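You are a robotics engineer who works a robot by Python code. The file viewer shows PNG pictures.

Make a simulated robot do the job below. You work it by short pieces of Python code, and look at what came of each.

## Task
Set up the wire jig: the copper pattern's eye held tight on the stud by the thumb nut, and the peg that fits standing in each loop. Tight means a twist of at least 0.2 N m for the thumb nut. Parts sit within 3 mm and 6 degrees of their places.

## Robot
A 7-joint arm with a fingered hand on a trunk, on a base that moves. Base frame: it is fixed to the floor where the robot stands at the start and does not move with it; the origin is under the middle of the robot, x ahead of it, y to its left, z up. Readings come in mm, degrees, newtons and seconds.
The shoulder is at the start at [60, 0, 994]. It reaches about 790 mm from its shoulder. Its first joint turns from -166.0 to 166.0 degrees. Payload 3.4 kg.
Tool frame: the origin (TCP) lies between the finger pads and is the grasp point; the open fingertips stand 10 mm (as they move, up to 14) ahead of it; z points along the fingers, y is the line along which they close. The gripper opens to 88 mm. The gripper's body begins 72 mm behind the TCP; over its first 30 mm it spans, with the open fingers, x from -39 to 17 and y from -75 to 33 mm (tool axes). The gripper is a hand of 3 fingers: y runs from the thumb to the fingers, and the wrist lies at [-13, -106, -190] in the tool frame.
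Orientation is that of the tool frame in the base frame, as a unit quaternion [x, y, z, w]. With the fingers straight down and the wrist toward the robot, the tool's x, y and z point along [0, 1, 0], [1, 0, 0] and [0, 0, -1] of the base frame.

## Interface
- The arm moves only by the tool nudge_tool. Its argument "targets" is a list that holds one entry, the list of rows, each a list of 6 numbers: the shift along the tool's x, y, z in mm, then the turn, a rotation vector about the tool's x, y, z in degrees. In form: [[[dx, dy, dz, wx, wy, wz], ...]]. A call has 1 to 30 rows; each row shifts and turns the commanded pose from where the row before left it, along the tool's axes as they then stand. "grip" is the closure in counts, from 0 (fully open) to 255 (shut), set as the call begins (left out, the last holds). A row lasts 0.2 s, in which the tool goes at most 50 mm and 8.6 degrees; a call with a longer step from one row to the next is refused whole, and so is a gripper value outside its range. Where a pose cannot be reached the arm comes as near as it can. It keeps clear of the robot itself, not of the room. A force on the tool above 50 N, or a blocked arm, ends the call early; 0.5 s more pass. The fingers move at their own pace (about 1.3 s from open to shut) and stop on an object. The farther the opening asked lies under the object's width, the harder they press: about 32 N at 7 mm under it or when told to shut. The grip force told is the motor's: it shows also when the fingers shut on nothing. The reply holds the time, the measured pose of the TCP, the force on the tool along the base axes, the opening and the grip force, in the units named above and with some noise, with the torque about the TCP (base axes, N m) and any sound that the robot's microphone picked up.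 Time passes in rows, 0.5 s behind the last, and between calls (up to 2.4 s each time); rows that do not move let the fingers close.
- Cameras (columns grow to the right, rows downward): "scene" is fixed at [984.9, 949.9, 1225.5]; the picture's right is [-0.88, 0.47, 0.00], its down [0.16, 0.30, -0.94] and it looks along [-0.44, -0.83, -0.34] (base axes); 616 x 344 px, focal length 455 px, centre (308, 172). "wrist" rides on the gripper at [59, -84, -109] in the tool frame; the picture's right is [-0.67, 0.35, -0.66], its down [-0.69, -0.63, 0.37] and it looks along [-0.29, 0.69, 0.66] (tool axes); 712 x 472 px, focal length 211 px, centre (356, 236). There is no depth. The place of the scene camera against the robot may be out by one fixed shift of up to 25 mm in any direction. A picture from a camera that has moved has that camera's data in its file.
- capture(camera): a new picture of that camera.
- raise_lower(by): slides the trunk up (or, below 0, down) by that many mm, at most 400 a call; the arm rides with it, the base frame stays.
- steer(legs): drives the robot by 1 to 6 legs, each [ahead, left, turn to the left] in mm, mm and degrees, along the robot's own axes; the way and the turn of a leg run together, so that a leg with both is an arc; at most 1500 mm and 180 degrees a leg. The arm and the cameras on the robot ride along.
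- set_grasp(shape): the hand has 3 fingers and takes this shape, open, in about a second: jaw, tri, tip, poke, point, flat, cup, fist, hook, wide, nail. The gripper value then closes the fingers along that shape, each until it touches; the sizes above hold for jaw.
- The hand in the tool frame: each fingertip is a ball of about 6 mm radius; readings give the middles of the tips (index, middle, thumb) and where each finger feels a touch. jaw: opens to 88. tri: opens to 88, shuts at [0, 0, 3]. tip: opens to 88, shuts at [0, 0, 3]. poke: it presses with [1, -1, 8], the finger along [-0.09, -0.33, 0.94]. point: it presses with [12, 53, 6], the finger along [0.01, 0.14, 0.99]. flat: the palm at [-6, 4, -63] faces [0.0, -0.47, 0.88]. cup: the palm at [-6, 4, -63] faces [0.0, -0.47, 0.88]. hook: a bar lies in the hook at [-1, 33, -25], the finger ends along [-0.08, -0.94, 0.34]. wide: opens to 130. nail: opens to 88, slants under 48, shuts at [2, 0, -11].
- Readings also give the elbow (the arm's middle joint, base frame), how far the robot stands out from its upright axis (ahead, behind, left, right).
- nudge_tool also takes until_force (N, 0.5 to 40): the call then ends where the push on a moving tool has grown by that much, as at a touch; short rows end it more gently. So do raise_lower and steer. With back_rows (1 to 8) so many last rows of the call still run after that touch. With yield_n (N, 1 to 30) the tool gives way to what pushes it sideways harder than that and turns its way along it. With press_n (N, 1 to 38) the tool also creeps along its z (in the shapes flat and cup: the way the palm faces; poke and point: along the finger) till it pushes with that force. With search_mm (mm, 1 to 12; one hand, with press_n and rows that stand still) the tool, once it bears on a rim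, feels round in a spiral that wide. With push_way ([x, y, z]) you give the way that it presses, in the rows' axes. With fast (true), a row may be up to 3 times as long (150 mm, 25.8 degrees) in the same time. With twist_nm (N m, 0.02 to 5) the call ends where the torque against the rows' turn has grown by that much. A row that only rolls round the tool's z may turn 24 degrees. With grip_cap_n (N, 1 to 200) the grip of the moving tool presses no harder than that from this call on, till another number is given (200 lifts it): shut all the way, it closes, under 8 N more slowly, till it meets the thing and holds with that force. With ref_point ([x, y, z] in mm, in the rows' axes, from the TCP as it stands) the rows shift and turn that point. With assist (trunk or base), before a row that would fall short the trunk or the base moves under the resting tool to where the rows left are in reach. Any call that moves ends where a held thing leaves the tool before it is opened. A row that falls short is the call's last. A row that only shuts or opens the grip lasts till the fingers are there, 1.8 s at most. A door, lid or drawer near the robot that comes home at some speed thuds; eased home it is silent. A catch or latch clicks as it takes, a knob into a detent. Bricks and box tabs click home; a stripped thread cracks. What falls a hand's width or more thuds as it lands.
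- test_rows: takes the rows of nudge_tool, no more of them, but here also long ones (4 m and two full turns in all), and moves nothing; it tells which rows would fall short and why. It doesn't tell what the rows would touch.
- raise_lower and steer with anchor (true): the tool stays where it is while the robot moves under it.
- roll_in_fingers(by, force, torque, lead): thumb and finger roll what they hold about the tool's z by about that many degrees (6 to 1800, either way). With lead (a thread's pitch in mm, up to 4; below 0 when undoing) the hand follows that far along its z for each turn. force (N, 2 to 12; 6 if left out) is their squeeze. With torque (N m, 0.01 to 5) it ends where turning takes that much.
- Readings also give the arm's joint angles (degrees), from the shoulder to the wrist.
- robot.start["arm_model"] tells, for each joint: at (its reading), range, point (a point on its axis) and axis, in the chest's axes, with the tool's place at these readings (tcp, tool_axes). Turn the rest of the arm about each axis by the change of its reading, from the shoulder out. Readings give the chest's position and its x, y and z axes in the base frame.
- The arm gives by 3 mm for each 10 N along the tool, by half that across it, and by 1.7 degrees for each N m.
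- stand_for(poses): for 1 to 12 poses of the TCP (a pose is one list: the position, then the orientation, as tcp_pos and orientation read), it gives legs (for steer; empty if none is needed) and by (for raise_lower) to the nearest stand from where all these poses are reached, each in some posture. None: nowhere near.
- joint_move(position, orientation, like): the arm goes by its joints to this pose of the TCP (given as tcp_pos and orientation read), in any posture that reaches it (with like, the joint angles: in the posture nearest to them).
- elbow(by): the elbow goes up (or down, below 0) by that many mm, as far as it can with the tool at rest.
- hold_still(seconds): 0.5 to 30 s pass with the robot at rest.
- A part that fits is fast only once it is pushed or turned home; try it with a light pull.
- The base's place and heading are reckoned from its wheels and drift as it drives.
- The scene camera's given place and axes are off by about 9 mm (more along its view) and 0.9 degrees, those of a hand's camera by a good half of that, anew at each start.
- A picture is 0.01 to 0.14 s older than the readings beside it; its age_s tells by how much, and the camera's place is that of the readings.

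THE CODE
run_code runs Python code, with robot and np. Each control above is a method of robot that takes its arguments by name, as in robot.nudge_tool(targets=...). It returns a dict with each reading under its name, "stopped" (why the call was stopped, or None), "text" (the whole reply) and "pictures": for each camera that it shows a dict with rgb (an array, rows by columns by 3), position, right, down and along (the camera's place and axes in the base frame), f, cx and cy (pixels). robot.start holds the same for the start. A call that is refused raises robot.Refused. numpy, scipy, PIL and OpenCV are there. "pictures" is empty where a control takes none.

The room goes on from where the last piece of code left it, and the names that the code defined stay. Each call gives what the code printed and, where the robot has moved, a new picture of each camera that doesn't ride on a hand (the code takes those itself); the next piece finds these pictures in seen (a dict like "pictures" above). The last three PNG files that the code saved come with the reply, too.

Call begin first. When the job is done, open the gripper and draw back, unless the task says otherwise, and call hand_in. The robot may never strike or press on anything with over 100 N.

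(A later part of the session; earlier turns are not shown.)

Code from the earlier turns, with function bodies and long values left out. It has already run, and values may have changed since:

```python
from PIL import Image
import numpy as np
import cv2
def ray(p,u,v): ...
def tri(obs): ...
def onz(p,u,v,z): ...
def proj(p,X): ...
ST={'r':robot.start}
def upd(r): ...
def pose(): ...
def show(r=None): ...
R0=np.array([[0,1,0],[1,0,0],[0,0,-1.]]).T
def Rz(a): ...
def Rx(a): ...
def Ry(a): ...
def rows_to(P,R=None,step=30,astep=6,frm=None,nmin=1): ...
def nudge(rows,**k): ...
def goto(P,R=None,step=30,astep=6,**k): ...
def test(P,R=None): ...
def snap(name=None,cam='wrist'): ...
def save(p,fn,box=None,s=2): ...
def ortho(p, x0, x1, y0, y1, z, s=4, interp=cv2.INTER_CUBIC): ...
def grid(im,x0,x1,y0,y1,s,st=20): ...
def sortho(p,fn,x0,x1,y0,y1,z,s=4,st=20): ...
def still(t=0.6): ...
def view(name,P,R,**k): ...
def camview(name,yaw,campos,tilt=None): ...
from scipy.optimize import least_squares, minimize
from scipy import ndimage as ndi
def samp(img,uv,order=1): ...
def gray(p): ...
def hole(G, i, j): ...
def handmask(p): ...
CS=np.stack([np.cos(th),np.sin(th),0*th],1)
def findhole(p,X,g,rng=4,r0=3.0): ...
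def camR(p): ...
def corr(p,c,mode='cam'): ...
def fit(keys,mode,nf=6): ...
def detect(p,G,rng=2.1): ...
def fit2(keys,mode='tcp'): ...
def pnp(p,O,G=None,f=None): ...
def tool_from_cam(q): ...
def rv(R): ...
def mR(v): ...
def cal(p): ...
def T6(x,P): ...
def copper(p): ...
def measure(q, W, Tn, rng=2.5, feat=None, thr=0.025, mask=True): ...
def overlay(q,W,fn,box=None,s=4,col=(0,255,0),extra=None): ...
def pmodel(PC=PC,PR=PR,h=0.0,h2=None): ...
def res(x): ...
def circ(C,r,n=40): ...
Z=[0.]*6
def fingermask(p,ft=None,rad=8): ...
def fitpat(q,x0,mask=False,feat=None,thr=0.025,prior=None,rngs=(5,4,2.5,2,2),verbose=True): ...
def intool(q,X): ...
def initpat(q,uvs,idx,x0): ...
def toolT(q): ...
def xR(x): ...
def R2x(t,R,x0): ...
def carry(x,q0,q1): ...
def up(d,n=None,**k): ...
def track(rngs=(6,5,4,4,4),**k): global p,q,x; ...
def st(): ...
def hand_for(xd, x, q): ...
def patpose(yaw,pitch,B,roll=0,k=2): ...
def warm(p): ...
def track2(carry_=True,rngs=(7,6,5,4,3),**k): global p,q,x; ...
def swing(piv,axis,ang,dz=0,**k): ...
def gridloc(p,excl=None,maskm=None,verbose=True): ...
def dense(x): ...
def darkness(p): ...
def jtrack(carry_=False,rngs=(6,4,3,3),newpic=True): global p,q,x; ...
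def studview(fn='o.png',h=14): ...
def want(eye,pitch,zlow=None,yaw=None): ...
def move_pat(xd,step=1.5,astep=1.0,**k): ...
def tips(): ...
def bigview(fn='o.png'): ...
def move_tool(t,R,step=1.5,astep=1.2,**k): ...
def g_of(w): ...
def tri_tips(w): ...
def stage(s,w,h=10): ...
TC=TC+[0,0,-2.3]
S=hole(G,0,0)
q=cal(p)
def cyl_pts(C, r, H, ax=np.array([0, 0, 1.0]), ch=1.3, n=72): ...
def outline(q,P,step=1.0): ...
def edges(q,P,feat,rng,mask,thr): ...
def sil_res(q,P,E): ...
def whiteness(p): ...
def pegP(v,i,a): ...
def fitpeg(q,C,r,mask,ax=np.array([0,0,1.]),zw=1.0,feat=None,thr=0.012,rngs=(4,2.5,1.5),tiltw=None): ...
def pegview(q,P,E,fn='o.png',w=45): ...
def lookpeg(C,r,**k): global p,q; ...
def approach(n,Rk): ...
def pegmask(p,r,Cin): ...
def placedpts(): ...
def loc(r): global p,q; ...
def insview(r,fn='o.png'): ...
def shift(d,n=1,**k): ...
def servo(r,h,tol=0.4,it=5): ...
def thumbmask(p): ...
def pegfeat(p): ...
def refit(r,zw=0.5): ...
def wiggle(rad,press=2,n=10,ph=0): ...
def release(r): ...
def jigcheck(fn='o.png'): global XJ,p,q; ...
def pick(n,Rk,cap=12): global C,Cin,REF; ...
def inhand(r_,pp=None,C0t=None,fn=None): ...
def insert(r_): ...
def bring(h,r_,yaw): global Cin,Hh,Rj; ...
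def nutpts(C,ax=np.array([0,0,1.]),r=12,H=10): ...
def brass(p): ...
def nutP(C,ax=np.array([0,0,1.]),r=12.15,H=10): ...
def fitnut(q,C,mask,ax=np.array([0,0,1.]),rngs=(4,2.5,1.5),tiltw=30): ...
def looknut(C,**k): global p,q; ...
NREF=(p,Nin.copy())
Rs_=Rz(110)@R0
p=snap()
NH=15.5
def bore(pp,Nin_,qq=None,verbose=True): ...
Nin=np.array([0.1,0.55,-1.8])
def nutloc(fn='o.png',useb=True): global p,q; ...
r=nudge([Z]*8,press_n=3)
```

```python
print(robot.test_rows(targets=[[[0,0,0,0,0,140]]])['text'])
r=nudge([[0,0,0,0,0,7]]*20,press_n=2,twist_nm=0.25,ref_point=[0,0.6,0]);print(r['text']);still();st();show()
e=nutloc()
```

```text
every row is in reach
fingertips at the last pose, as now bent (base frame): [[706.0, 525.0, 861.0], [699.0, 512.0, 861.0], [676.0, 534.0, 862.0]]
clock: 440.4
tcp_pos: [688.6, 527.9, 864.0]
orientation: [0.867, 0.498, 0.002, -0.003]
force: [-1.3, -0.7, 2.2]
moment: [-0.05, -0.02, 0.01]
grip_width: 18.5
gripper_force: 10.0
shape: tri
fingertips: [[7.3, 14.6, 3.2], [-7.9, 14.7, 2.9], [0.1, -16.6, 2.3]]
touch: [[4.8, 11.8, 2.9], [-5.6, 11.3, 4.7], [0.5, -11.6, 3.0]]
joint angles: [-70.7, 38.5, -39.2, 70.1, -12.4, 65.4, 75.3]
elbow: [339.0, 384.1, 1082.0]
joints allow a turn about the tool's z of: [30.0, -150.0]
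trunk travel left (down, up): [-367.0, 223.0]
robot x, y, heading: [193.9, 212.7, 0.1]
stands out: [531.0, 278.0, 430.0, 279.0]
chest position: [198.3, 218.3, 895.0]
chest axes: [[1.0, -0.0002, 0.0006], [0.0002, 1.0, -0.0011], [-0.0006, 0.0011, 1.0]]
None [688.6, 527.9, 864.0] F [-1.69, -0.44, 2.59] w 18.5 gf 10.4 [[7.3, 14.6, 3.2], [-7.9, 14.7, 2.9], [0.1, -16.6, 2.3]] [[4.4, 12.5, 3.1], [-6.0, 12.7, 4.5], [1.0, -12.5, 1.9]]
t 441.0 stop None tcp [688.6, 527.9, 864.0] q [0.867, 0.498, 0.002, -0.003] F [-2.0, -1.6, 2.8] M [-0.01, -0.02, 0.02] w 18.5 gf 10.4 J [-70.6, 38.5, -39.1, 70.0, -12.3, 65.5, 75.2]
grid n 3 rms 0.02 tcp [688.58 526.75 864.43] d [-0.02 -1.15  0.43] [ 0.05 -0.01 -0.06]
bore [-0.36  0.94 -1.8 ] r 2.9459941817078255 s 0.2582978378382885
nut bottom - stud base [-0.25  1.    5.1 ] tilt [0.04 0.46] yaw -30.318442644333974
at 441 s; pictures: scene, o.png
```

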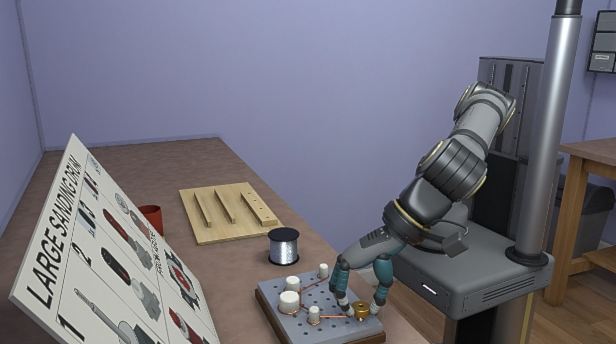

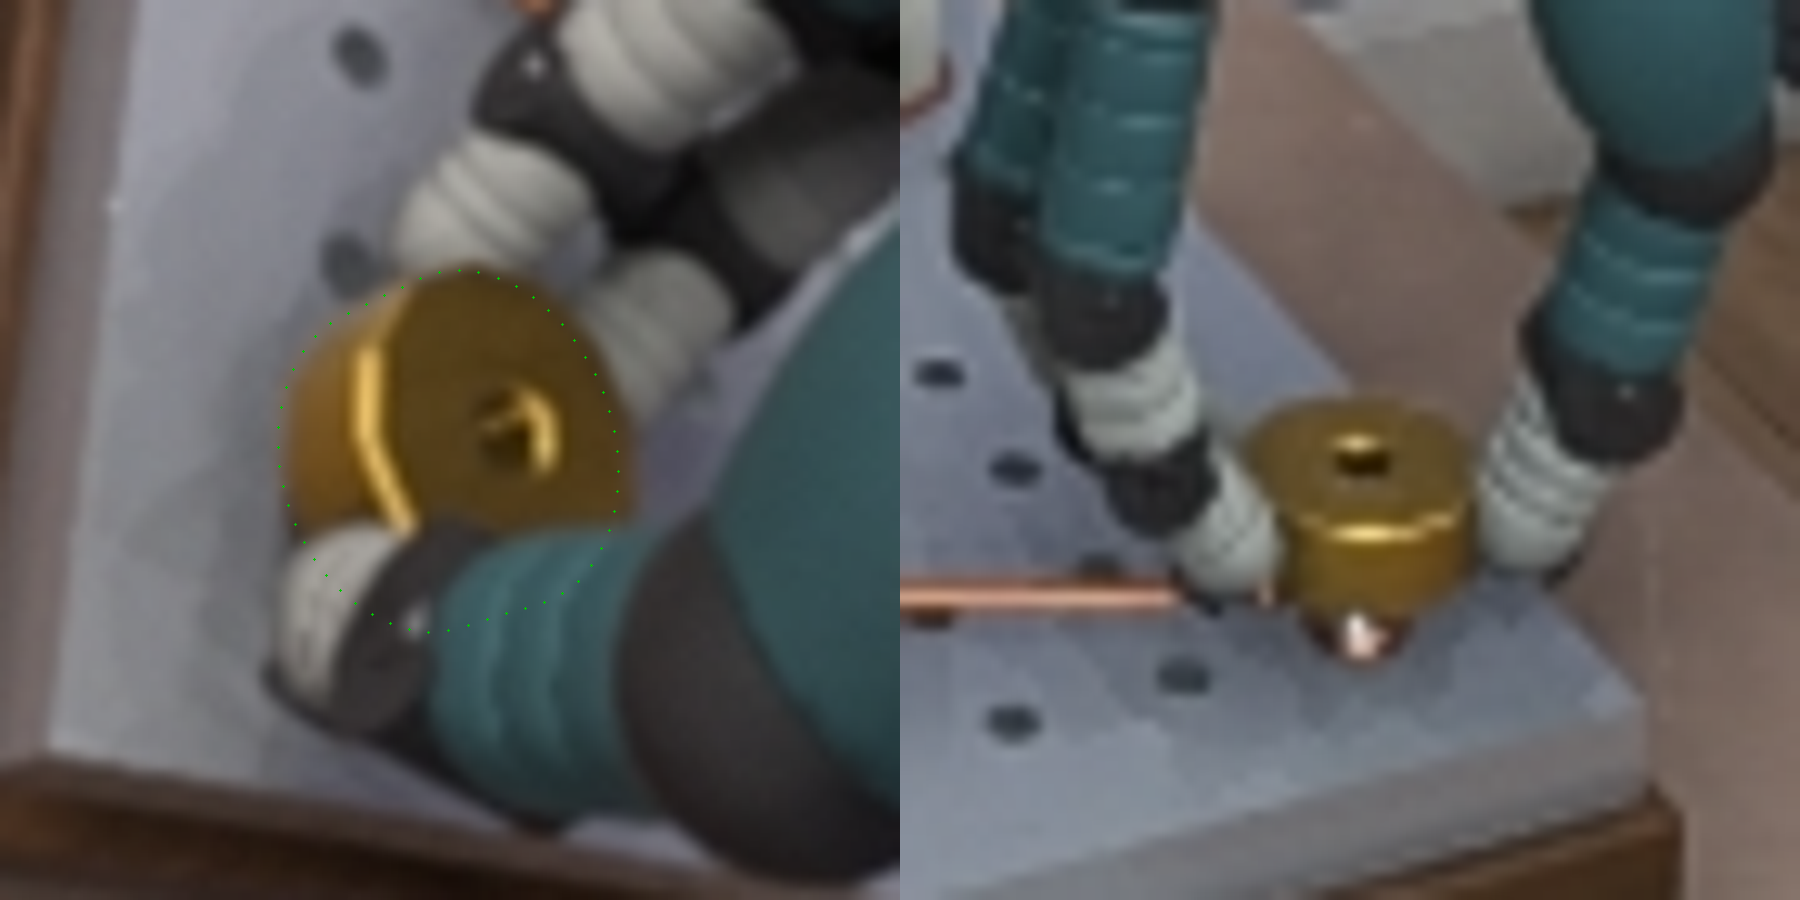

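```python
def yaw_now():
    t,R=pose();return np.degrees(np.arctan2(R[1,1],R[0,1]))
def nutheight():
    global p,q
    p=snap();m=fingermask(p);q0=cal(p)
    uv=proj(q0,cyl_pts(S+[0,0,22],14,20));cv2.fillPoly(m,[cv2.convexHull(uv.astype(np.float32))[:,0].astype(np.int32)],1)
    q=gridloc(p,placedpts(),m,verbose=False);t,R=toolT(q)
    b=bore(p,intool(q,S+[0,0,NZ[-1]]),q,verbose=False);u,v=proj(q,t+R@b)
    o,d=ray(q,u,v);s=((S-o)[:2]@d[:2])/(d[:2]@d[:2]);X=o+s*d
    print('nut top height %.2f  side %.2f  (grid n %d)'%(X[2]-S[2],np.linalg.norm((X-S)[:2]),len(q['O'])));return X[2]-S[2]
NZ=[21.]
def regrip(yaw=110,cap=10,zin=-1.8):
    t,R=pose();up(0.6,n=1)
    nudge([Z],grip=g_of(33))
    t,R=pose();goto([S[0],S[1],t[2]],Rz(yaw)@R0,astep=8);still()
    NZ.append(nutheight())
    for i in range(3):
        d=intool(q,S+[0,0,NZ[-1]])-[0.1,0.5,zin]
        if np.hypot(*d[:2])<0.5 and abs(d[2])<0.8:break
        nudge([[*d,0,0,0],Z]);still();NZ[-1]=nutheight()
    nudge([Z],grip=255,grip_cap_n=cap);still(0.8);st()
def stroke(ang=140,tw=0.15,press=1.5,step=7):
    y0=yaw_now()
    r=nudge([[0,0,0,0,0,step]]*int(ang/step),press_n=press,twist_nm=tw,ref_point=[0,0.5,0]);still()
    print('turned %.0f'%(y0-yaw_now()),r['stopped'],'M',r['moment'],ST['r']['moment'],[l for l in r['text'].split('\n') if 'sound' in l or 'hear' in l]);st();return r
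for i in range(3):
    regrip();r=stroke()
    if r['stopped']:break
print(NZ);show()
```

```text
nut top height 20.79  side 0.15  (grid n 12)
nut top height 20.79  side 0.19  (grid n 12)
nut top height 20.77  side 0.14  (grid n 13)
None [689.2, 525.8, 864.3] F [3.23, -0.74, 0.26] w 19.1 gf 10.0 [[7.0, 15.8, 3.1], [-7.3, 14.4, 2.8], [-0.2, -15.8, 2.5]] [[5.5, 12.0, 2.8], [-4.7, 11.3, 3.0], [-0.1, -11.4, 2.9]]
turned 140 None M [-0.02, -0.02, 0.02] [-0.01, -0.03, 0.0] []
None [688.6, 525.6, 863.8] F [-0.77, -2.8, 0.96] w 18.3 gf 10.3 [[7.6, 16.2, 3.7], [-8.5, 14.7, 2.7], [0.1, -14.8, 2.3]] [[6.5, 12.6, 3.5], [-6.3, 12.1, 2.0], [0.9, -12.0, 1.8]]
nut top height 20.37  side 0.19  (grid n 13)
nut top height 20.43  side 0.14  (grid n 13)
None [689.7, 525.7, 865.3] F [0.56, -0.03, 0.18] w 19.1 gf 10.4 [[6.9, 15.1, 2.7], [-8.2, 14.2, 4.2], [0.6, -16.7, 2.0]] [[6.3, 11.4, 3.4], [-6.1, 11.2, 4.5], [0.9, -12.5, 2.3]]
turned 140 None M [-0.02, 0.01, 0.0] [0.0, 0.02, -0.02] []
None [689.6, 525.0, 862.4] F [-0.62, -2.82, 2.44] w 19.0 gf 9.9 [[7.8, 15.4, 2.7], [-6.9, 14.0, 2.9], [0.6, -16.7, 2.0]] [[7.0, 12.6, 3.0], [-5.2, 11.0, 2.6], [1.4, -12.6, 1.8]]
nut top height 19.87  side 0.23  (grid n 12)
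nut top height 19.98  side 0.11  (grid n 13)
None [690.6, 525.4, 863.8] F [0.39, -0.82, 0.04] w 20.0 gf 9.9 [[7.0, 15.5, 2.6], [-6.9, 15.0, 2.7], [0.2, -16.0, 2.1]] [[6.1, 11.9, 2.6], [-5.6, 10.2, 2.7], [-0.3, -12.2, 1.7]]
turned 140 None M [-0.05, -0.05, 0.04] [-0.01, 0.0, 0.01] []
None [688.5, 524.9, 864.0] F [0.99, -2.52, 1.7] w 19.4 gf 10.2 [[8.3, 15.4, 3.2], [-6.6, 15.6, 3.0], [-1.2, -15.8, 1.9]] [[6.9, 11.8, 3.2], [-5.5, 12.7, 2.9], [-0.2, -11.6, 2.3]]
[21.0, np.float64(20.773780123199458), np.float64(20.432250498424537), np.float64(19.975243947781337)]
t 487.1 stop None tcp [688.5, 524.9, 864.0] q [0.867, 0.498, 0.003, -0.001] F [1.2, -3.0, 1.5] M [-0.01, 0.0, 0.01] w 19.4 gf 10.2 J [-62.9, 35.3, -25.6, 70.6, -22.5, 66.6, 80.5]
at 487 s; pictures: scene
```

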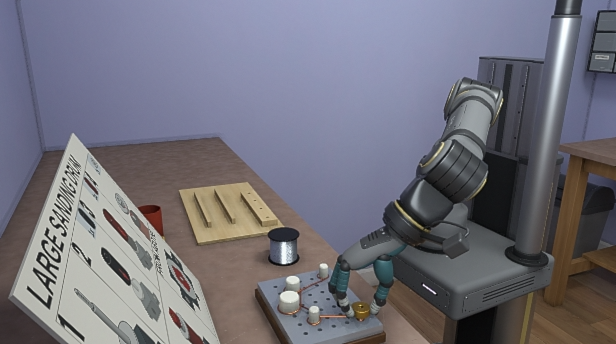

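```python
for i in range(7):
    regrip(cap=12);r=stroke(tw=0.13)
    if r['stopped'] or (len(NZ)>2 and NZ[-2]-NZ[-1]<0.1):break
print(np.array(NZ));show();print(r['text'])
```

```text
nut top height 19.64  side 0.10  (grid n 12)
nut top height 19.50  side 0.06  (grid n 13)
None [689.1, 524.5, 863.5] F [-1.97, 0.38, -0.02] w 17.8 gf 12.1 [[8.4, 13.5, 4.6], [-7.2, 14.8, 2.9], [1.0, -17.2, 1.9]] [[7.0, 10.5, 4.6], [-5.8, 10.0, 3.0], [-0.7, -13.6, 2.2]]
turned 140 None M [0.0, -0.09, 0.02] [0.0, -0.03, 0.03] []
None [689.4, 526.4, 862.4] F [2.66, 2.53, 1.88] w 17.4 gf 12.3 [[8.5, 12.9, 3.8], [-7.7, 15.3, 3.2], [-0.5, -15.8, 2.2]] [[7.6, 9.3, 3.6], [-6.0, 11.9, 2.9], [-0.8, -13.2, 1.6]]
nut top height 19.31  side 0.03  (grid n 14)
nut top height 19.24  side 0.13  (grid n 13)
None [689.9, 525.5, 862.5] F [-0.28, -1.1, 0.1] w 19.6 gf 11.8 [[8.3, 14.7, 2.8], [-7.3, 15.2, 3.8], [0.7, -16.9, 1.8]] [[5.9, 12.0, 3.2], [-5.9, 12.0, 2.6], [0.0, -12.1, 1.4]]
turned 140 None M [-0.03, -0.03, 0.02] [-0.04, -0.03, 0.01] []
None [688.5, 526.7, 862.0] F [-1.2, -3.09, 0.71] w 19.9 gf 12.0 [[8.3, 14.7, 2.8], [-7.3, 15.2, 3.8], [0.7, -16.9, 1.8]] [[5.7, 12.1, 2.1], [-5.2, 12.0, 2.8], [1.7, -12.3, 1.9]]
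nut top height 18.92  side 0.14  (grid n 12)
nut top height 18.83  side 0.16  (grid n 13)
None [690.0, 525.5, 862.4] F [0.51, -0.47, 0.11] w 19.3 gf 12.1 [[7.8, 14.9, 2.1], [-6.8, 14.8, 3.7], [0.1, -16.1, 2.5]] [[6.1, 12.4, 3.3], [-5.0, 12.2, 3.0], [0.0, -12.2, 1.7]]
turned 140 None M [-0.01, -0.01, -0.01] [0.0, -0.04, 0.03] []
None [688.2, 526.1, 862.2] F [-1.76, -1.14, 2.8] w 17.2 gf 11.8 [[6.7, 15.2, 4.0], [-8.6, 14.0, 2.5], [0.2, -16.5, 2.1]] [[5.5, 11.3, 3.6], [-5.2, 11.2, 3.3], [0.8, -12.6, 2.8]]
nut top height 18.63  side 0.01  (grid n 13)
nut top height 18.36  side 0.12  (grid n 13)
None [688.8, 524.7, 862.5] F [-1.56, 0.18, -0.25] w 18.1 gf 12.1 [[7.5, 15.1, 3.2], [-8.0, 13.8, 3.0], [-0.2, -15.7, 2.0]] [[6.1, 12.0, 3.6], [-5.6, 11.4, 3.3], [-0.3, -11.7, 2.1]]
turned 140 None M [-0.04, -0.02, 0.01] [-0.04, -0.03, 0.01] []
None [688.5, 525.3, 861.4] F [0.55, -2.2, 1.52] w 18.0 gf 12.4 [[7.4, 15.4, 4.1], [-8.0, 13.8, 3.0], [-0.2, -15.7, 2.0]] [[5.0, 12.0, 4.0], [-6.5, 11.2, 2.8], [0.3, -12.2, 1.6]]
nut top height 18.18  side 0.01  (grid n 13)
nut top height 18.18  side 0.18  (grid n 12)
nut top height 18.17  side 0.18  (grid n 13)
nut top height 18.18  side 0.23  (grid n 13)
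None [690.0, 525.6, 862.5] F [-0.24, 0.53, 0.2] w 20.4 gf 8.7 [[6.5, 15.1, 2.7], [-7.7, 14.4, 3.0], [0.7, -16.5, 2.0]] [[5.9, 12.3, 2.6], [-6.4, 10.4, 2.8], [0.1, -13.3, 1.7]]
turned 140 None M [0.01, 0.02, 0.03] [-0.01, -0.01, 0.02] []
None [688.9, 526.2, 860.6] F [0.53, -2.51, 2.09] w 19.1 gf 12.2 [[6.5, 15.1, 2.7], [-8.2, 14.1, 2.9], [-1.2, -16.6, 1.7]] [[6.5, 11.8, 3.7], [-7.2, 11.1, 2.9], [-0.2, -11.6, 2.3]]
nut top height 17.60  side 0.10  (grid n 12)
nut top height 17.64  side 0.15  (grid n 12)
None [689.6, 525.8, 862.0] F [0.5, -0.63, 0.07] w 20.7 gf 10.3 [[6.9, 16.3, 3.3], [-8.1, 15.2, 2.7], [-0.4, -15.8, 1.9]] [[5.9, 11.9, 2.7], [-6.6, 11.5, 2.6], [-0.5, -11.5, 2.2]]
turned 140 None M [0.02, -0.02, 0.01] [-0.02, 0.01, 0.02] []
None [687.6, 526.1, 861.2] F [-2.66, -1.84, 1.06] w 19.8 gf 11.9 [[6.9, 16.3, 3.3], [-7.3, 15.5, 2.6], [0.1, -16.3, 2.1]] [[5.4, 12.2, 4.1], [-6.6, 11.6, 3.2], [-0.1, -12.1, 1.7]]
nut top height 17.33  side 0.02  (grid n 12)
nut top height 17.47  side 0.23  (grid n 13)
nut top height 17.27  side 0.18  (grid n 13)
None [690.0, 525.5, 861.9] F [1.85, -2.0, 0.15] w 18.8 gf 12.0 [[6.3, 15.3, 2.8], [-7.1, 15.2, 2.8], [-1.2, -15.6, 2.2]] [[5.5, 11.0, 2.9], [-5.2, 11.3, 2.9], [0.1, -12.7, 2.7]]
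turned 127 stopped in row 19: the torque grew by the amount asked; the commanded pose is now the measured one M [0.01, -0.02, 0.12] [0.01, -0.02, 0.14] []
None [687.2, 527.4, 861.6] F [2.38, 0.81, 0.04] w 18.0 gf 11.6 [[6.4, 14.9, 3.7], [-7.5, 16.4, 3.4], [-0.1, -15.1, 1.7]] [[5.2, 12.0, 2.6], [-6.3, 12.8, 3.1], [0.4, -11.1, 2.1]]
[21.   20.77 20.43 19.98 19.5  19.24 18.83 18.36 18.18 17.64 17.27]
t 597.4 stop None tcp [687.2, 527.4, 861.6] q [0.805, 0.593, 0.001, 0.0] F [2.0, 0.7, 0.5] M [0.01, -0.02, 0.14] w 18.0 gf 11.6 J [-54.8, 28.9, -13.4, 78.3, -30.5, 58.0, 74.3]
clock: 596.8
tcp_pos: [687.1, 527.0, 861.2]
orientation: [0.805, 0.593, 0.0, 0.002]
force: [2.5, 1.1, 0.4]
moment: [0.01, -0.02, 0.12]
grip_width: 19.8
gripper_force: 12.2
shape: tri
fingertips: [[8.5, 14.2, 3.4], [-7.5, 16.4, 3.4], [-0.1, -15.1, 1.7]]
touch: [[6.3, 12.2, 2.7], [-6.4, 13.7, 2.4], [-0.2, -11.0, 2.2]]
joint angles: [-54.8, 28.9, -13.4, 78.4, -30.5, 58.1, 74.3]
elbow: [355.6, 343.0, 1108.5]
joints allow a turn about the tool's z of: [50.0, -140.0]
trunk travel left (down, up): [-368.0, 222.0]
robot x, y, heading: [193.9, 212.7, 0.1]
stands out: [536.0, 278.0, 416.0, 279.0]
chest position: [199.3, 220.5, 895.0]
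chest axes: [[1.0, -0.0002, 0.0001], [0.0002, 1.0, -0.0013], [-0.0001, 0.0013, 1.0]]
stopped in row 19: the torque grew by the amount asked; the commanded pose is now the measured one
at 597 s; pictures: scene
```

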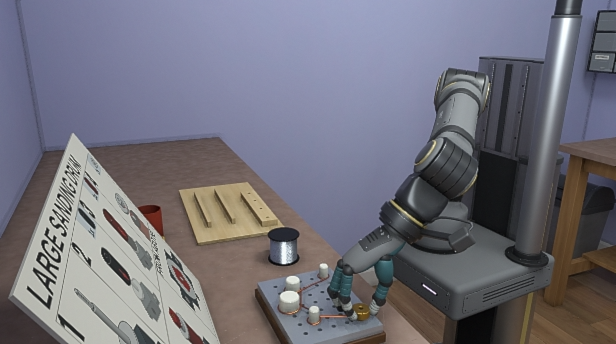

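```python
def meanM(n=6):
    L=[]
    for i in range(n):
        r=still(0.5);L.append(r['moment']+r['force'])
    return np.mean(L,0)
up(0.3,n=1);nudge([Z],grip=g_of(33));print('free',meanM(8))
regrip(yaw=90,cap=24);M0=meanM();print('gripped',M0)
LOG=[]
for i in range(14):
    r=nudge([[0,0,0,0,0,2]]*2+[Z],twist_nm=0.12,ref_point=[0,0.5,0]);m=meanM(4);LOG.append((yaw_now(),m[2]))
    print('yaw %.1f'%yaw_now(),m,r['stopped'],ST['r']['gripper_force'],ST['r']['grip_width'],ST['r'].get('sound'))
    if m[2]>0.27:break
st()
```

```text
free [ 0.01 -0.    0.01  0.07 -0.09  0.29]
nut top height 17.39  side 0.14  (grid n 10)
nut top height 17.40  side 0.00  (grid n 10)
None [689.4, 525.7, 860.6] F [-0.51, -2.39, 0.23] w 17.6 gf 24.3 [[7.9, 14.5, 3.1], [-8.7, 14.1, 3.2], [0.3, -14.7, 1.9]] [[5.5, 11.2, 3.0], [-5.7, 11.2, 3.0], [0.3, -12.1, 1.1]]
gripped [ 0.    0.    0.04 -0.62 -2.13  0.42]
yaw 86.1 [-0.01  0.01  0.13 -2.98 -1.55 -0.15] None 24.3 17.1 None
yaw 82.0 [ 0.02  0.    0.14  0.62 -0.1  -0.07] None 23.3 16.9 None
yaw 78.2 [ 0.03  0.01  0.13  2.25 -0.27  0.3 ] None 23.8 16.9 None
yaw 74.4 [-0.   -0.01  0.14  3.   -0.68 -0.15] None 23.9 16.9 None
yaw 70.1 [ 0.01 -0.    0.18  4.35 -0.28 -0.23] None 24.2 16.9 None
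yaw 66.2 [ 0.02 -0.04  0.17  4.17 -1.95  0.07] None 23.6 15.4 None
yaw 62.1 [ 0.02 -0.03  0.1   4.25 -4.65 -0.08] None 23.9 15.8 None
yaw 58.2 [ 0.02 -0.01  0.16  2.3  -5.62 -0.05] None 24.0 15.7 None
yaw 54.1 [ 0.02 -0.01  0.18  4.23 -4.4  -0.05] None 24.0 15.7 None
yaw 50.3 [ 0.01 -0.02  0.18  5.45 -4.83 -0.2 ] None 23.7 16.0 None
yaw 46.2 [-0.01 -0.01  0.2   4.03 -6.47  0.23] None 23.9 15.3 None
yaw 42.1 [ 0.01 -0.03  0.22  3.52 -6.78  0.12] None 24.4 15.5 None
yaw 38.4 [ 0.01 -0.02  0.24  2.65 -6.18  0.53] None 24.0 15.5 None
yaw 34.2 [ 0.02 -0.01  0.24  3.15 -7.1  -0.23] None 24.1 16.0 None
None [689.7, 523.3, 861.3] F [4.23, -6.59, 0.44] w 16.0 gf 24.1 [[6.3, 13.7, 3.2], [-8.3, 12.3, 3.1], [0.0, -15.7, 1.8]] [[5.0, 12.6, 3.5], [-4.6, 10.1, 2.4], [1.5, -11.8, 3.0]]
at 654 s; pictures: scene
```

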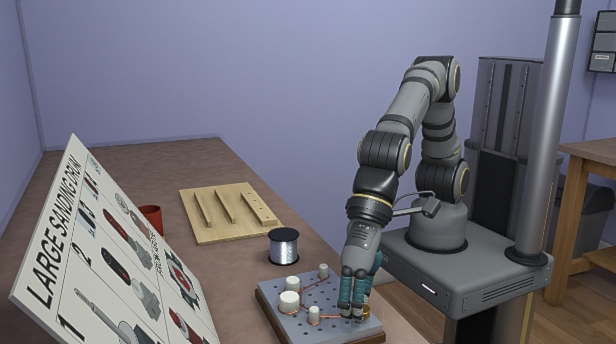

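```python
shift([0.7,-1.2,0]);m=meanM(4);print(m)
for i in range(10):
    t,R=pose();d=R.T@np.r_[m[3:5]*0.1,0]
    r=nudge([[d[0],d[1],0,0,0,2],[0,0,0,0,0,2],Z],twist_nm=0.12,ref_point=[0,0.5,0]);m=meanM(6);LOG.append((yaw_now(),m[2]))
    print('yaw %.1f'%yaw_now(),m,r['stopped'],ST['r']['gripper_force'],ST['r']['grip_width'],[l for l in r['text'].split('\n') if 'sound' in l])
    if m[2]>0.305:break
print('final',meanM(12));st()
```

```text
[ 0.01 -0.01  0.22  2.18 -6.47 -0.02]
yaw 29.5 [ 0.   -0.02 -0.02  4.   -9.37  0.18] None 23.7 15.0 []
yaw 25.5 [ 0.   -0.02 -0.07  3.07 -9.32  0.02] None 23.7 14.4 []
yaw 21.9 [ 0.01 -0.03  0.08  2.05 -7.52 -0.18] None 24.4 14.9 []
yaw 18.0 [-0.   -0.01  0.13  1.83 -7.7  -0.25] None 23.9 14.8 []
yaw 14.1 [-0.01 -0.01  0.06  0.38 -8.3  -0.02] None 24.6 14.3 []
yaw 9.7 [ -0.02  -0.02   0.02  -0.07 -13.12  -0.07] None 23.8 10.4 []
yaw 4.8 [ -0.04  -0.03  -0.17  15.32 -18.95  -0.58] None 23.8 0.5 []
yaw 4.1 [-0.06 -0.05 -0.11  9.55 -6.78 -0.98] stopped in row 2: the held thing left the tool; the commanded pose is now the measured one 23.9 0.0 []
yaw 0.6 [-0.04 -0.02 -0.09  7.93 -6.07 -0.67] None 24.3 0.0 []
yaw -3.5 [-0.02 -0.01 -0.05  5.93 -5.57 -0.07] None 24.0 0.0 []
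final [-0.02 -0.01 -0.06  5.91 -5.65  0.02]
None [700.6, 506.1, 860.1] F [6.03, -5.59, -0.37] w 0.0 gf 23.8 [[8.9, -1.1, 2.1], [-7.8, -7.7, -3.2], [2.4, 17.5, -7.6]] [[11.6, -1.7, 2.2], None, None]
at 702 s; pictures: scene
```

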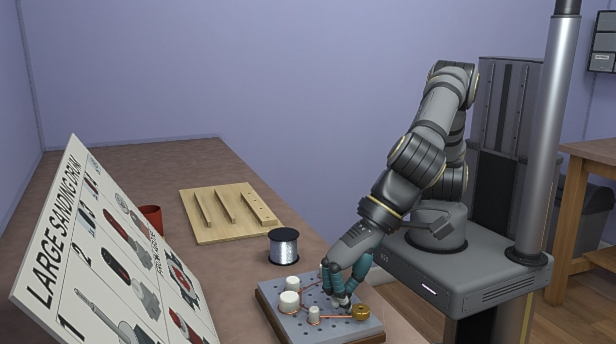

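```python
shift([2.5,-2.5,1]);still();st()
up(30,n=6);nudge([Z],grip=g_of(33),grip_cap_n=12);still();st()
goto([S[0],S[1],895],Rz(90)@R0,step=10);still()
NZ.append(nutheight());jigcheck('o1.png')
save(snap(cam='scene'),'s.png',(250,245,390,344),8)
```

```text
None [702.0, 506.1, 860.9] F [2.39, -1.82, -1.16] w 0.0 gf 24.0 [[8.5, -0.7, 0.8], [-7.8, -7.7, -3.2], [2.4, 17.5, -7.6]] [[11.4, -3.5, 0.2], None, None]
None [700.3, 505.5, 891.2] F [0.06, -0.06, 0.06] w 30.1 gf 0.0 [[8.0, 23.0, 2.8], [-6.6, 23.0, 2.5], [0.0, -23.0, 2.9]] None
nut top height 17.04  side 0.23  (grid n 12)
grid n 12 rms 0.06 tcp [690.33 525.63 895.08] d [ 0.43  0.63 -0.32] [-0.33  0.21 -0.03]
pat [689.   525.08 847.67   0.27  -0.04  -4.8 ] n 94 [ 3  0 14  2  1 19 16 17 22] rms 0.58
[[-0.36 -0.59  2.04]
 [-0.27 -0.39  3.06]
 [-0.12 -0.33  2.88]
 [ 0.02 -0.41  2.69]
 [ 0.07 -0.63  1.47]]
at 711 s; pictures: scene, o1.png, s.png
```

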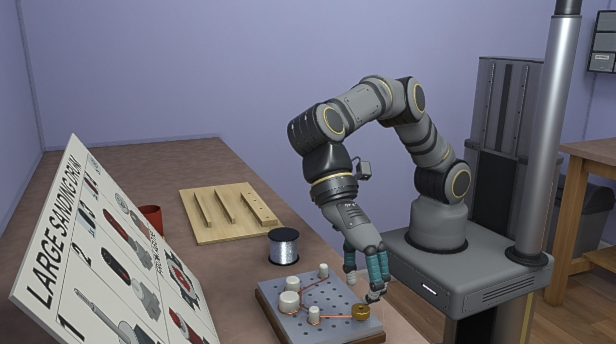

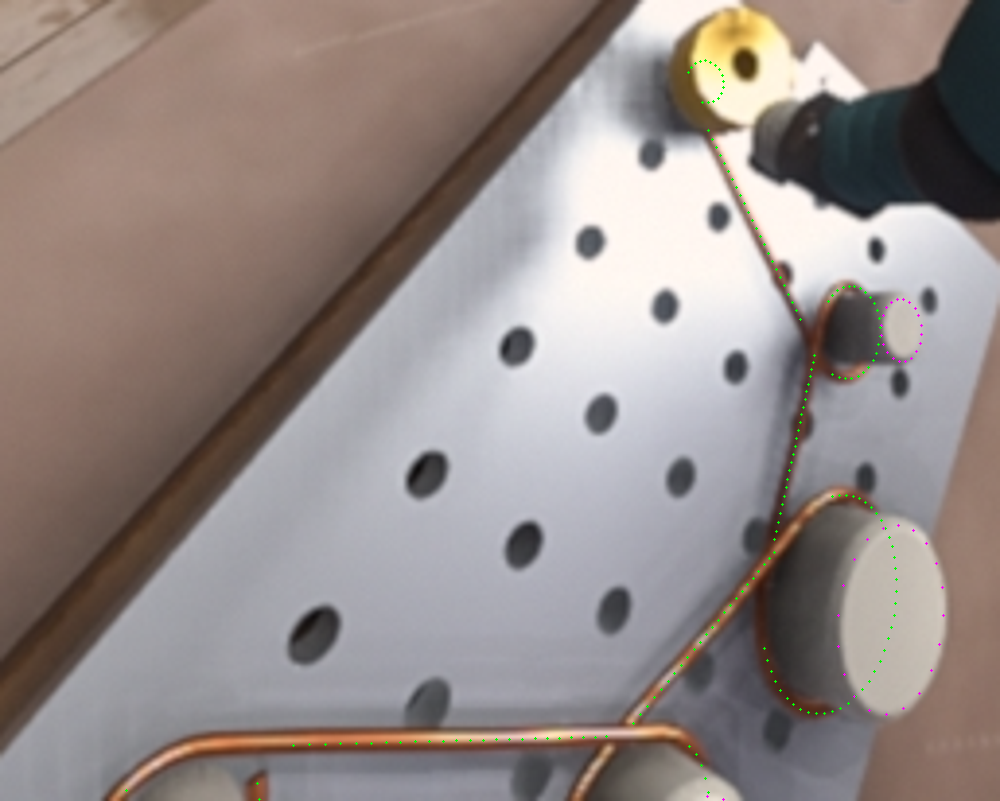

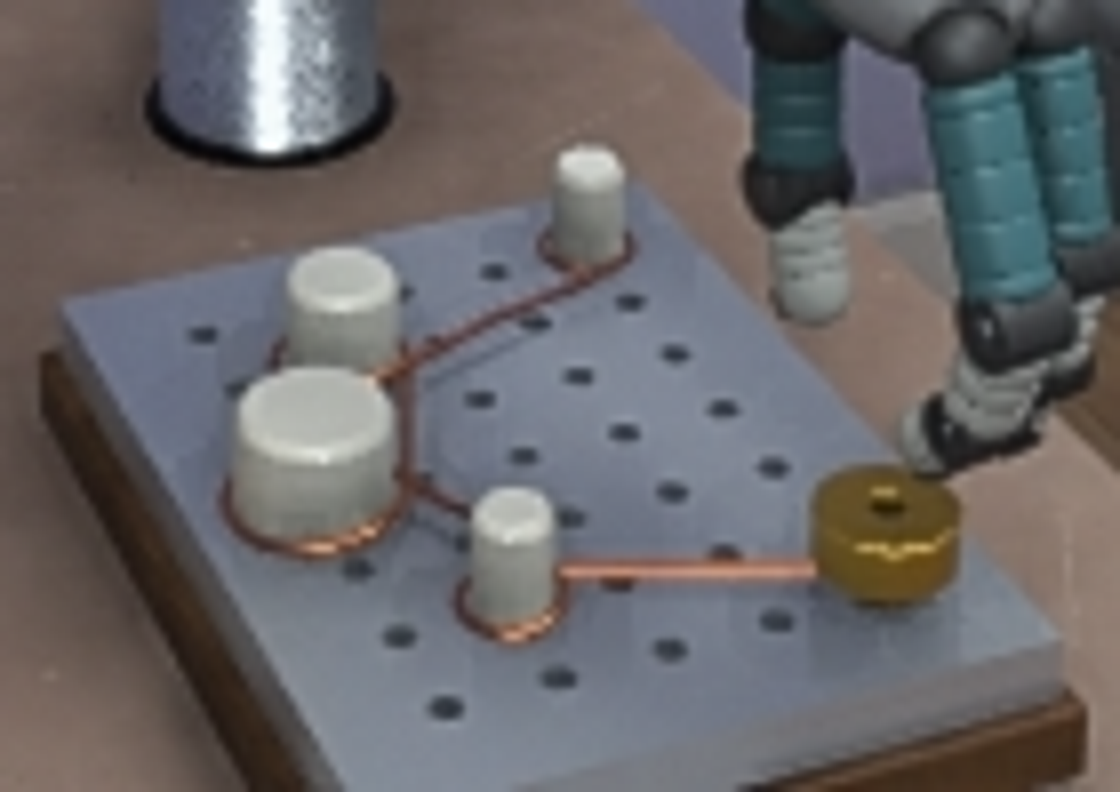

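```python
def topview(name):
    R=Rz(70)@R0;P=S+[0,0,150]-R@TC+[-15,-25,0]
    t,_=pose();goto([t[0],t[1],900],step=10);goto(P,R,step=15);still();pp=snap(name)
    qq=gridloc(pp,placedpts(),verbose=True)
    return ortho(qq,S[0]-18,S[0]+18,S[1]-18,S[1]+18,S[2]+17.3,14)
TV=[topview('tv0')]
def gripnut(yaw,cap):
    global Rs_
    t,_=pose()
    if t[2]>870:
        goto([S[0],S[1],max(t[2],895)],Rz(yaw)@R0,step=15);goto([S[0],S[1],875],step=6);still();NZ.append(nutheight())
        d=intool(q,S+[0,0,17.3])-[0,0.5,-1.8];nudge([[*(d/4),0,0,0]]*4,until_force=4)
    else:
        nudge([Z],grip=g_of(33));goto([S[0],S[1],t[2]],Rz(yaw)@R0,astep=8)
    still();nutheight()
    for i in range(4):
        d=intool(q,S+[0,0,17.3])-[0,0.5,-1.8]
        if np.hypot(*d[:2])<0.45 and abs(d[2])<0.8:break
        nudge([[*d,0,0,0],Z]);still();nutheight()
    print('off',intool(q,S+[0,0,17.3]),'free',meanM(6))
    nudge([Z],grip=255,grip_cap_n=cap);still(0.8);st();print('gripped',meanM(4))
def tighten(target,nmax=7):
    for i in range(nmax):
        r=nudge([[0,0,0,0,0,2]]*2+[Z],twist_nm=0.15,ref_point=[0,0.5,0]);m=meanM(4);LOG.append((yaw_now(),m[2]))
        print('yaw %.1f'%yaw_now(),m,r['stopped'],ST['r']['gripper_force'],ST['r']['grip_width'],[l for l in r['text'].split('\n') if 'sound' in l])
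        if m[2]>target or np.hypot(*m[3:5])>6.5:break
    return m
gripnut(90,24);m=tighten(0.30);st()
Image.fromarray(TV[0]).save('o.png')
```

```text
grid n 11 rms 0.11 tcp [759.42 561.57 884.37] d [-0.38 -0.23 -0.23] [-0.43 -0.04 -0.09]
nut top height 16.96  side 0.05  (grid n 12)
nut top height 17.37  side 0.08  (grid n 10)
off [-0.16  0.1  -1.25] free [-0.   -0.01  0.01 -0.17  0.43  0.07]
None [689.5, 524.0, 860.7] F [-0.56, -2.75, -0.13] w 14.9 gf 24.1 [[9.6, 13.8, 3.1], [-8.2, 14.1, 2.9], [-0.3, -14.9, 3.5]] [[7.0, 12.5, 2.6], [-5.9, 11.5, 3.5], [0.3, -10.5, 3.4]]
gripped [-0.03  0.03  0.04 -1.8  -2.48 -0.02]
yaw 86.4 [-0.01  0.01  0.11 -2.55 -2.03 -0.1 ] None 23.8 15.3 []
yaw 82.4 [-0.01  0.02  0.18 -4.6  -3.27 -0.1 ] None 23.9 14.9 []
yaw 78.3 [-0.01  0.03  0.16  0.07 -1.7   0.57] None 24.1 14.8 []
yaw 74.3 [-0.03  0.    0.2   1.45 -3.17 -0.07] None 24.0 14.0 []
yaw 70.2 [-0.03  0.01  0.19  3.6  -2.27 -0.07] None 24.1 14.1 []
yaw 66.2 [ 0.   -0.01  0.24  4.3  -2.75  0.12] None 24.2 14.0 []
yaw 62.6 [ 0.01 -0.02  0.26  6.6  -5.    0.03] None 24.0 13.3 []
None [692.9, 524.3, 861.0] F [6.41, -4.86, -0.33] w 13.3 gf 24.0 [[7.6, 14.5, 3.6], [-7.7, 12.3, 2.9], [0.2, -14.4, 2.9]] [[7.0, 12.8, 2.3], [-5.2, 9.6, 3.3], [1.4, -11.9, 2.1]]
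at 747 s; pictures: scene, o.png
```

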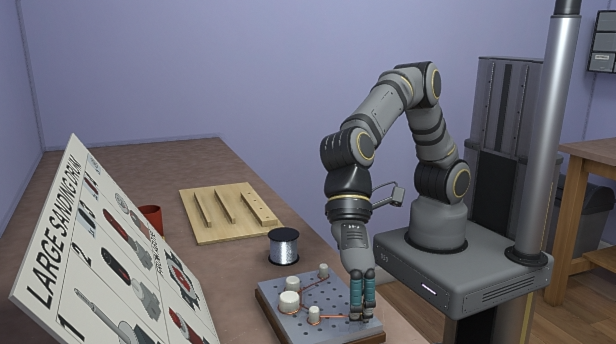

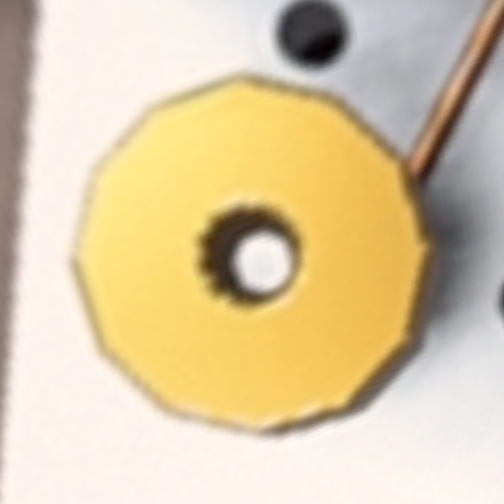

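```python
def phase(im):
    a=im.astype(float);f=(a[...,0]-a[...,2])/(a.sum(2)+30)
    t=np.radians(np.arange(0,360,1.));rr=np.arange(10,14.5,.05);R_=[]
    for th_ in t:
        uv=np.stack([252-np.sin(th_)*rr*14,252-np.cos(th_)*rr*14],1)
        v=samp(a.sum(2),uv);v2=samp(f,uv);d=-ndi.gaussian_filter1d(v2,3,order=1);R_.append(rr[d.argmax()])
    R_=np.array(R_);R_-=ndi.gaussian_filter1d(R_,15,mode='wrap');c=(np.clip(R_,-.4,.4)*np.exp(1j*12*t)).mean()
    return np.degrees(np.angle(c))/12,abs(c)
nudge([Z],grip=g_of(35));still();st()
TV.append(topview('tv1'));print([phase(i) for i in TV])
Image.fromarray(np.hstack(TV)).save('o.png')
```

```text
None [691.9, 522.5, 861.5] F [-0.19, -0.09, 0.06] w 33.7 gf 0.2 [[6.8, 23.4, 3.9], [-7.1, 23.0, 2.5], [-0.2, -23.8, 2.9]] None
grid n 11 rms 0.08 tcp [760.71 560.57 883.91] d [-0.69 -0.33 -0.59] [-0.34  0.22 -0.24]
[(np.float64(1.8893252262158116), np.float64(0.059718294663872344)), (np.float64(-3.346731004340185), np.float64(0.08893156282060011))]
at 753 s; pictures: scene, o.png
```

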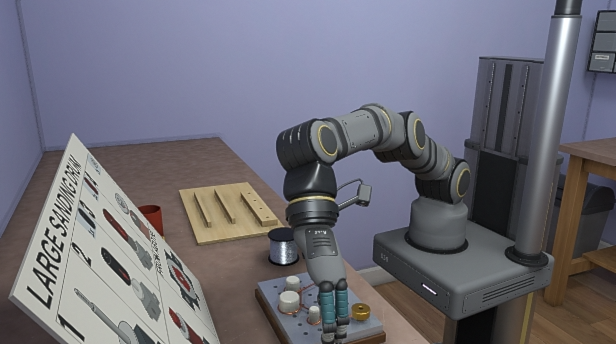

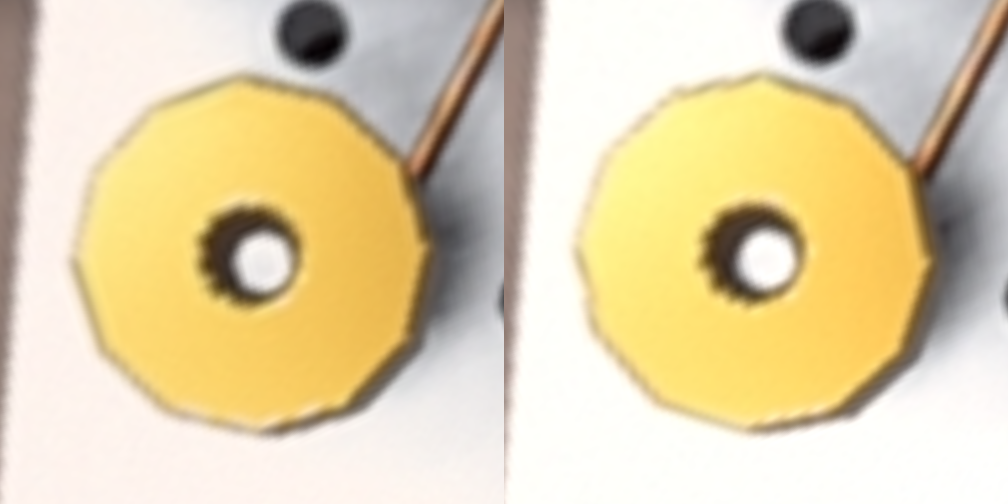

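```python
goto([S[0],S[1],905],Rz(80)@R0,step=15)
upd(robot.set_grasp(shape='tip'));nudge([Z],grip=g_of(33),grip_cap_n=200);still();st()
goto([S[0],S[1],875],step=6);still();nutheight()
d=intool(q,S+[0,0,17.3])-[0,0,-2];nudge([[*(d/4),0,0,0]]*4,until_force=4);still();nutheight()
for i in range(5):
    d=intool(q,S+[0,0,17.3])-[0,0,-2]
    if np.hypot(*d[:2])<0.45 and abs(d[2])<0.8:break
    nudge([[*d,0,0,0],Z]);still();nutheight()
print('off',intool(q,S+[0,0,17.3]));st()
r=upd(robot.roll_in_fingers(by=60,torque=0.32,lead=1.0,force=12));print(r['text'])
```

```text
None [687.1, 524.8, 904.4] F [-0.34, -0.26, 0.13] w 29.6 gf 0.0 [[0.0, 22.1, 4.7], [-6.8, -3.2, -38.7], [0.2, -23.8, 3.1]] None
nut top height 17.21  side 0.15  (grid n 11)
nut top height 17.18  side 0.01  (grid n 9)
off [-0.29  0.08 -2.26]
None [689.5, 526.4, 860.9] F [0.19, 0.27, -0.04] w 29.6 gf 0.1 [[0.0, 22.1, 4.7], [-6.8, -3.2, -38.7], [0.2, -23.8, 3.1]] None
clock: 812.6
tcp_pos: [677.2, 535.0, 858.5]
orientation: [-0.069, 0.998, 0.002, -0.004]
force: [-0.4, -0.2, -0.1]
moment: [0.0, -0.01, 0.04]
grip_width: 39.6
gripper_force: 0.1
shape: tip
fingertips: [[0.0, 25.4, 2.7], [-7.3, -3.3, -40.0], [-0.7, -26.3, 3.1]]
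joint angles: [-6.6, 40.8, 32.1, 64.9, 15.6, 65.4, -73.3]
elbow: [448.5, 258.4, 1074.2]
trunk travel left (down, up): [-368.0, 222.0]
robot x, y, heading: [193.9, 212.7, 0.1]
stands out: [557.0, 278.0, 361.0, 279.0]
chest position: [198.7, 218.3, 895.9]
chest axes: [[1.0, -0.0001, -0.0001], [0.0001, 1.0, -0.0009], [0.0001, 0.0009, 1.0]]
fingers rolled: 38.0
strokes: 2
stopped: it turns too hard, or the strokes slip, at about 0.27 N m
at 813 s; pictures: scene
```

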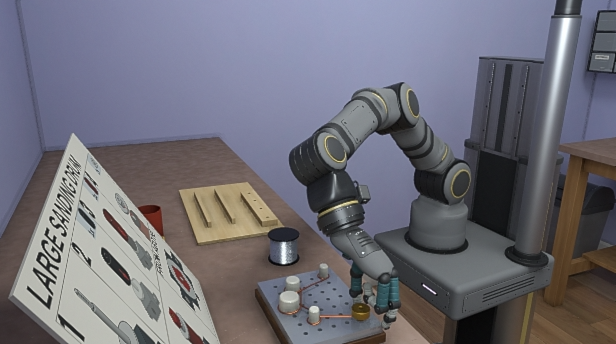

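```python
up(40,n=8,until_force=4);still();st()
TV.append(topview('tv2'));print([phase(i) for i in TV])
Image.fromarray(np.hstack(TV)).save('o.png')
```

```text
None [678.4, 534.3, 899.2] F [0.09, 0.01, -0.41] w 39.5 gf 0.0 [[0.0, 25.4, 2.7], [-7.3, -3.3, -40.0], [-0.2, -27.2, 2.4]] None
grid n 9 rms 0.09 tcp [760.56 562.18 884.67] d [ 0.76  0.18 -0.63] [0.11 0.22 0.04]
[(np.float64(1.8893252262158116), np.float64(0.059718294663872344)), (np.float64(-3.346731004340185), np.float64(0.08893156282060011)), (np.float64(-10.770777057742592), np.float64(0.08199761803996797))]
at 819 s; pictures: scene, o.png
```

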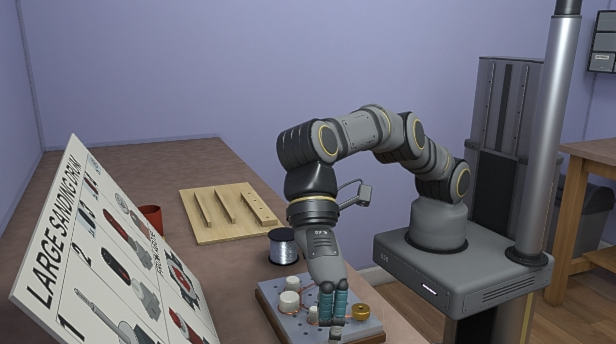

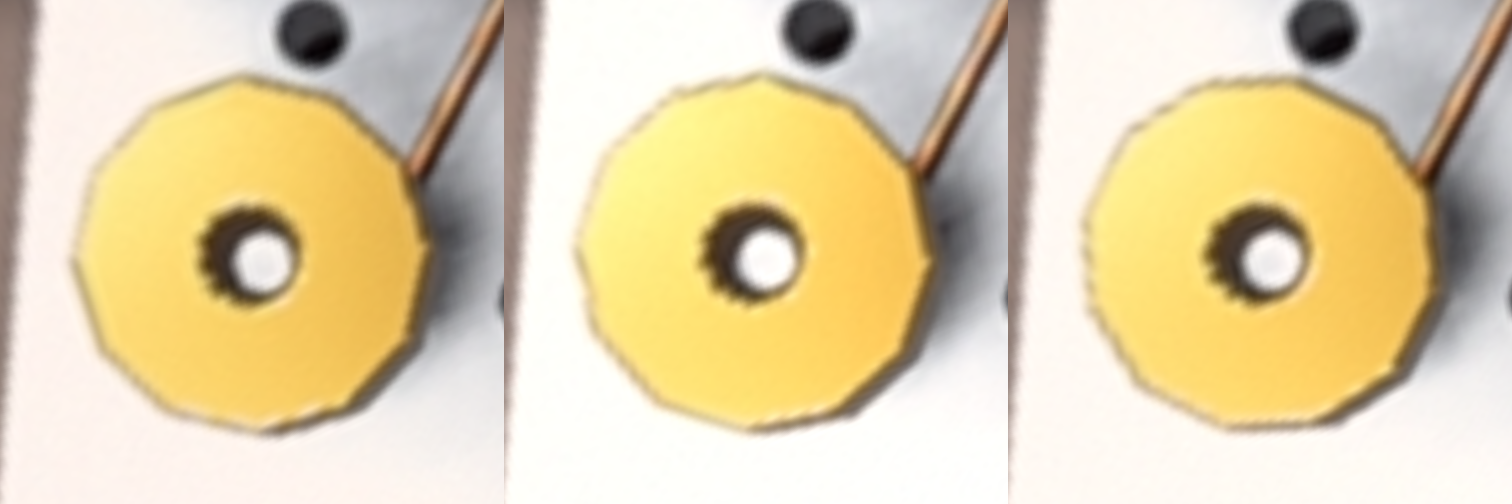

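```python
goto([S[0]+20,S[1]+10,915],Rz(80)@R0,step=15)
upd(robot.set_grasp(shape='tri'));nudge([Z],grip=g_of(33),grip_cap_n=24);still()
gripnut(90,24);m=tighten(0.265,nmax=8);print('held',meanM(8));st()
nudge([Z],grip=g_of(36));still();st()
TV.append(topview('tv3'));print([phase(i) for i in TV])
Image.fromarray(np.hstack(TV[-2:])).save('o.png')
```

```text
nut top height 17.01  side 0.24  (grid n 12)
nut top height 16.96  side 0.18  (grid n 11)
nut top height 17.32  side 0.01  (grid n 10)
off [ 0.32  0.58 -1.08] free [ 0.    0.    0.01  0.12  0.1  -0.12]
None [687.9, 525.0, 861.9] F [-0.36, 0.19, -0.15] w 14.3 gf 19.1 [[8.5, 13.7, 4.1], [-7.6, 14.9, 3.4], [1.2, -15.6, 1.5]] [[6.6, 11.4, 3.9], [-5.9, 11.2, 2.7], [-0.4, -12.1, 2.1]]
gripped [ 0.04  0.03 -0.01 -1.9   0.33  0.3 ]
yaw 86.1 [ 0.01  0.   -0.07  0.3   1.08  0.07] None 18.9 14.7 []
yaw 82.2 [ 0.    0.05  0.11 -2.67  1.98 -0.25] None 24.2 15.1 []
yaw 78.6 [ 0.01  0.03  0.15 -3.    1.77  0.35] None 24.0 15.0 []
yaw 74.6 [ 0.02  0.03  0.22 -2.88  2.8  -0.2 ] None 24.0 15.1 []
yaw 70.5 [ 0.03  0.03  0.29 -5.08  0.85 -0.2 ] None 24.5 14.0 []
held [ 0.02  0.02  0.25 -5.61  0.7  -0.07]
None [687.8, 525.5, 860.4] F [-5.4, 0.65, -0.09] w 14.1 gf 23.9 [[6.8, 12.6, 4.2], [-8.5, 14.3, 3.3], [-0.8, -14.9, 2.5]] [[4.9, 10.2, 4.0], [-7.5, 12.1, 2.2], [-0.5, -12.4, 1.7]]
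None [687.5, 525.8, 860.1] F [-0.06, 0.11, 0.27] w 36.0 gf 0.1 [[5.4, 23.9, 3.8], [-6.9, 24.4, 2.6], [0.1, -24.4, 3.0]] None
grid n 12 rms 0.11 tcp [760.06 559.78 883.75] d [-0.74  0.58  0.35] [-0.1   0.14  0.09]
[(np.float64(1.8893252262158116), np.float64(0.059718294663872344)), (np.float64(-3.346731004340185), np.float64(0.08893156282060011)), (np.float64(-10.770777057742592), np.float64(0.08199761803996797)), (np.float64(-12.73069132906524), np.float64(0.07645305347485389))]
at 861 s; pictures: scene, o.png
```

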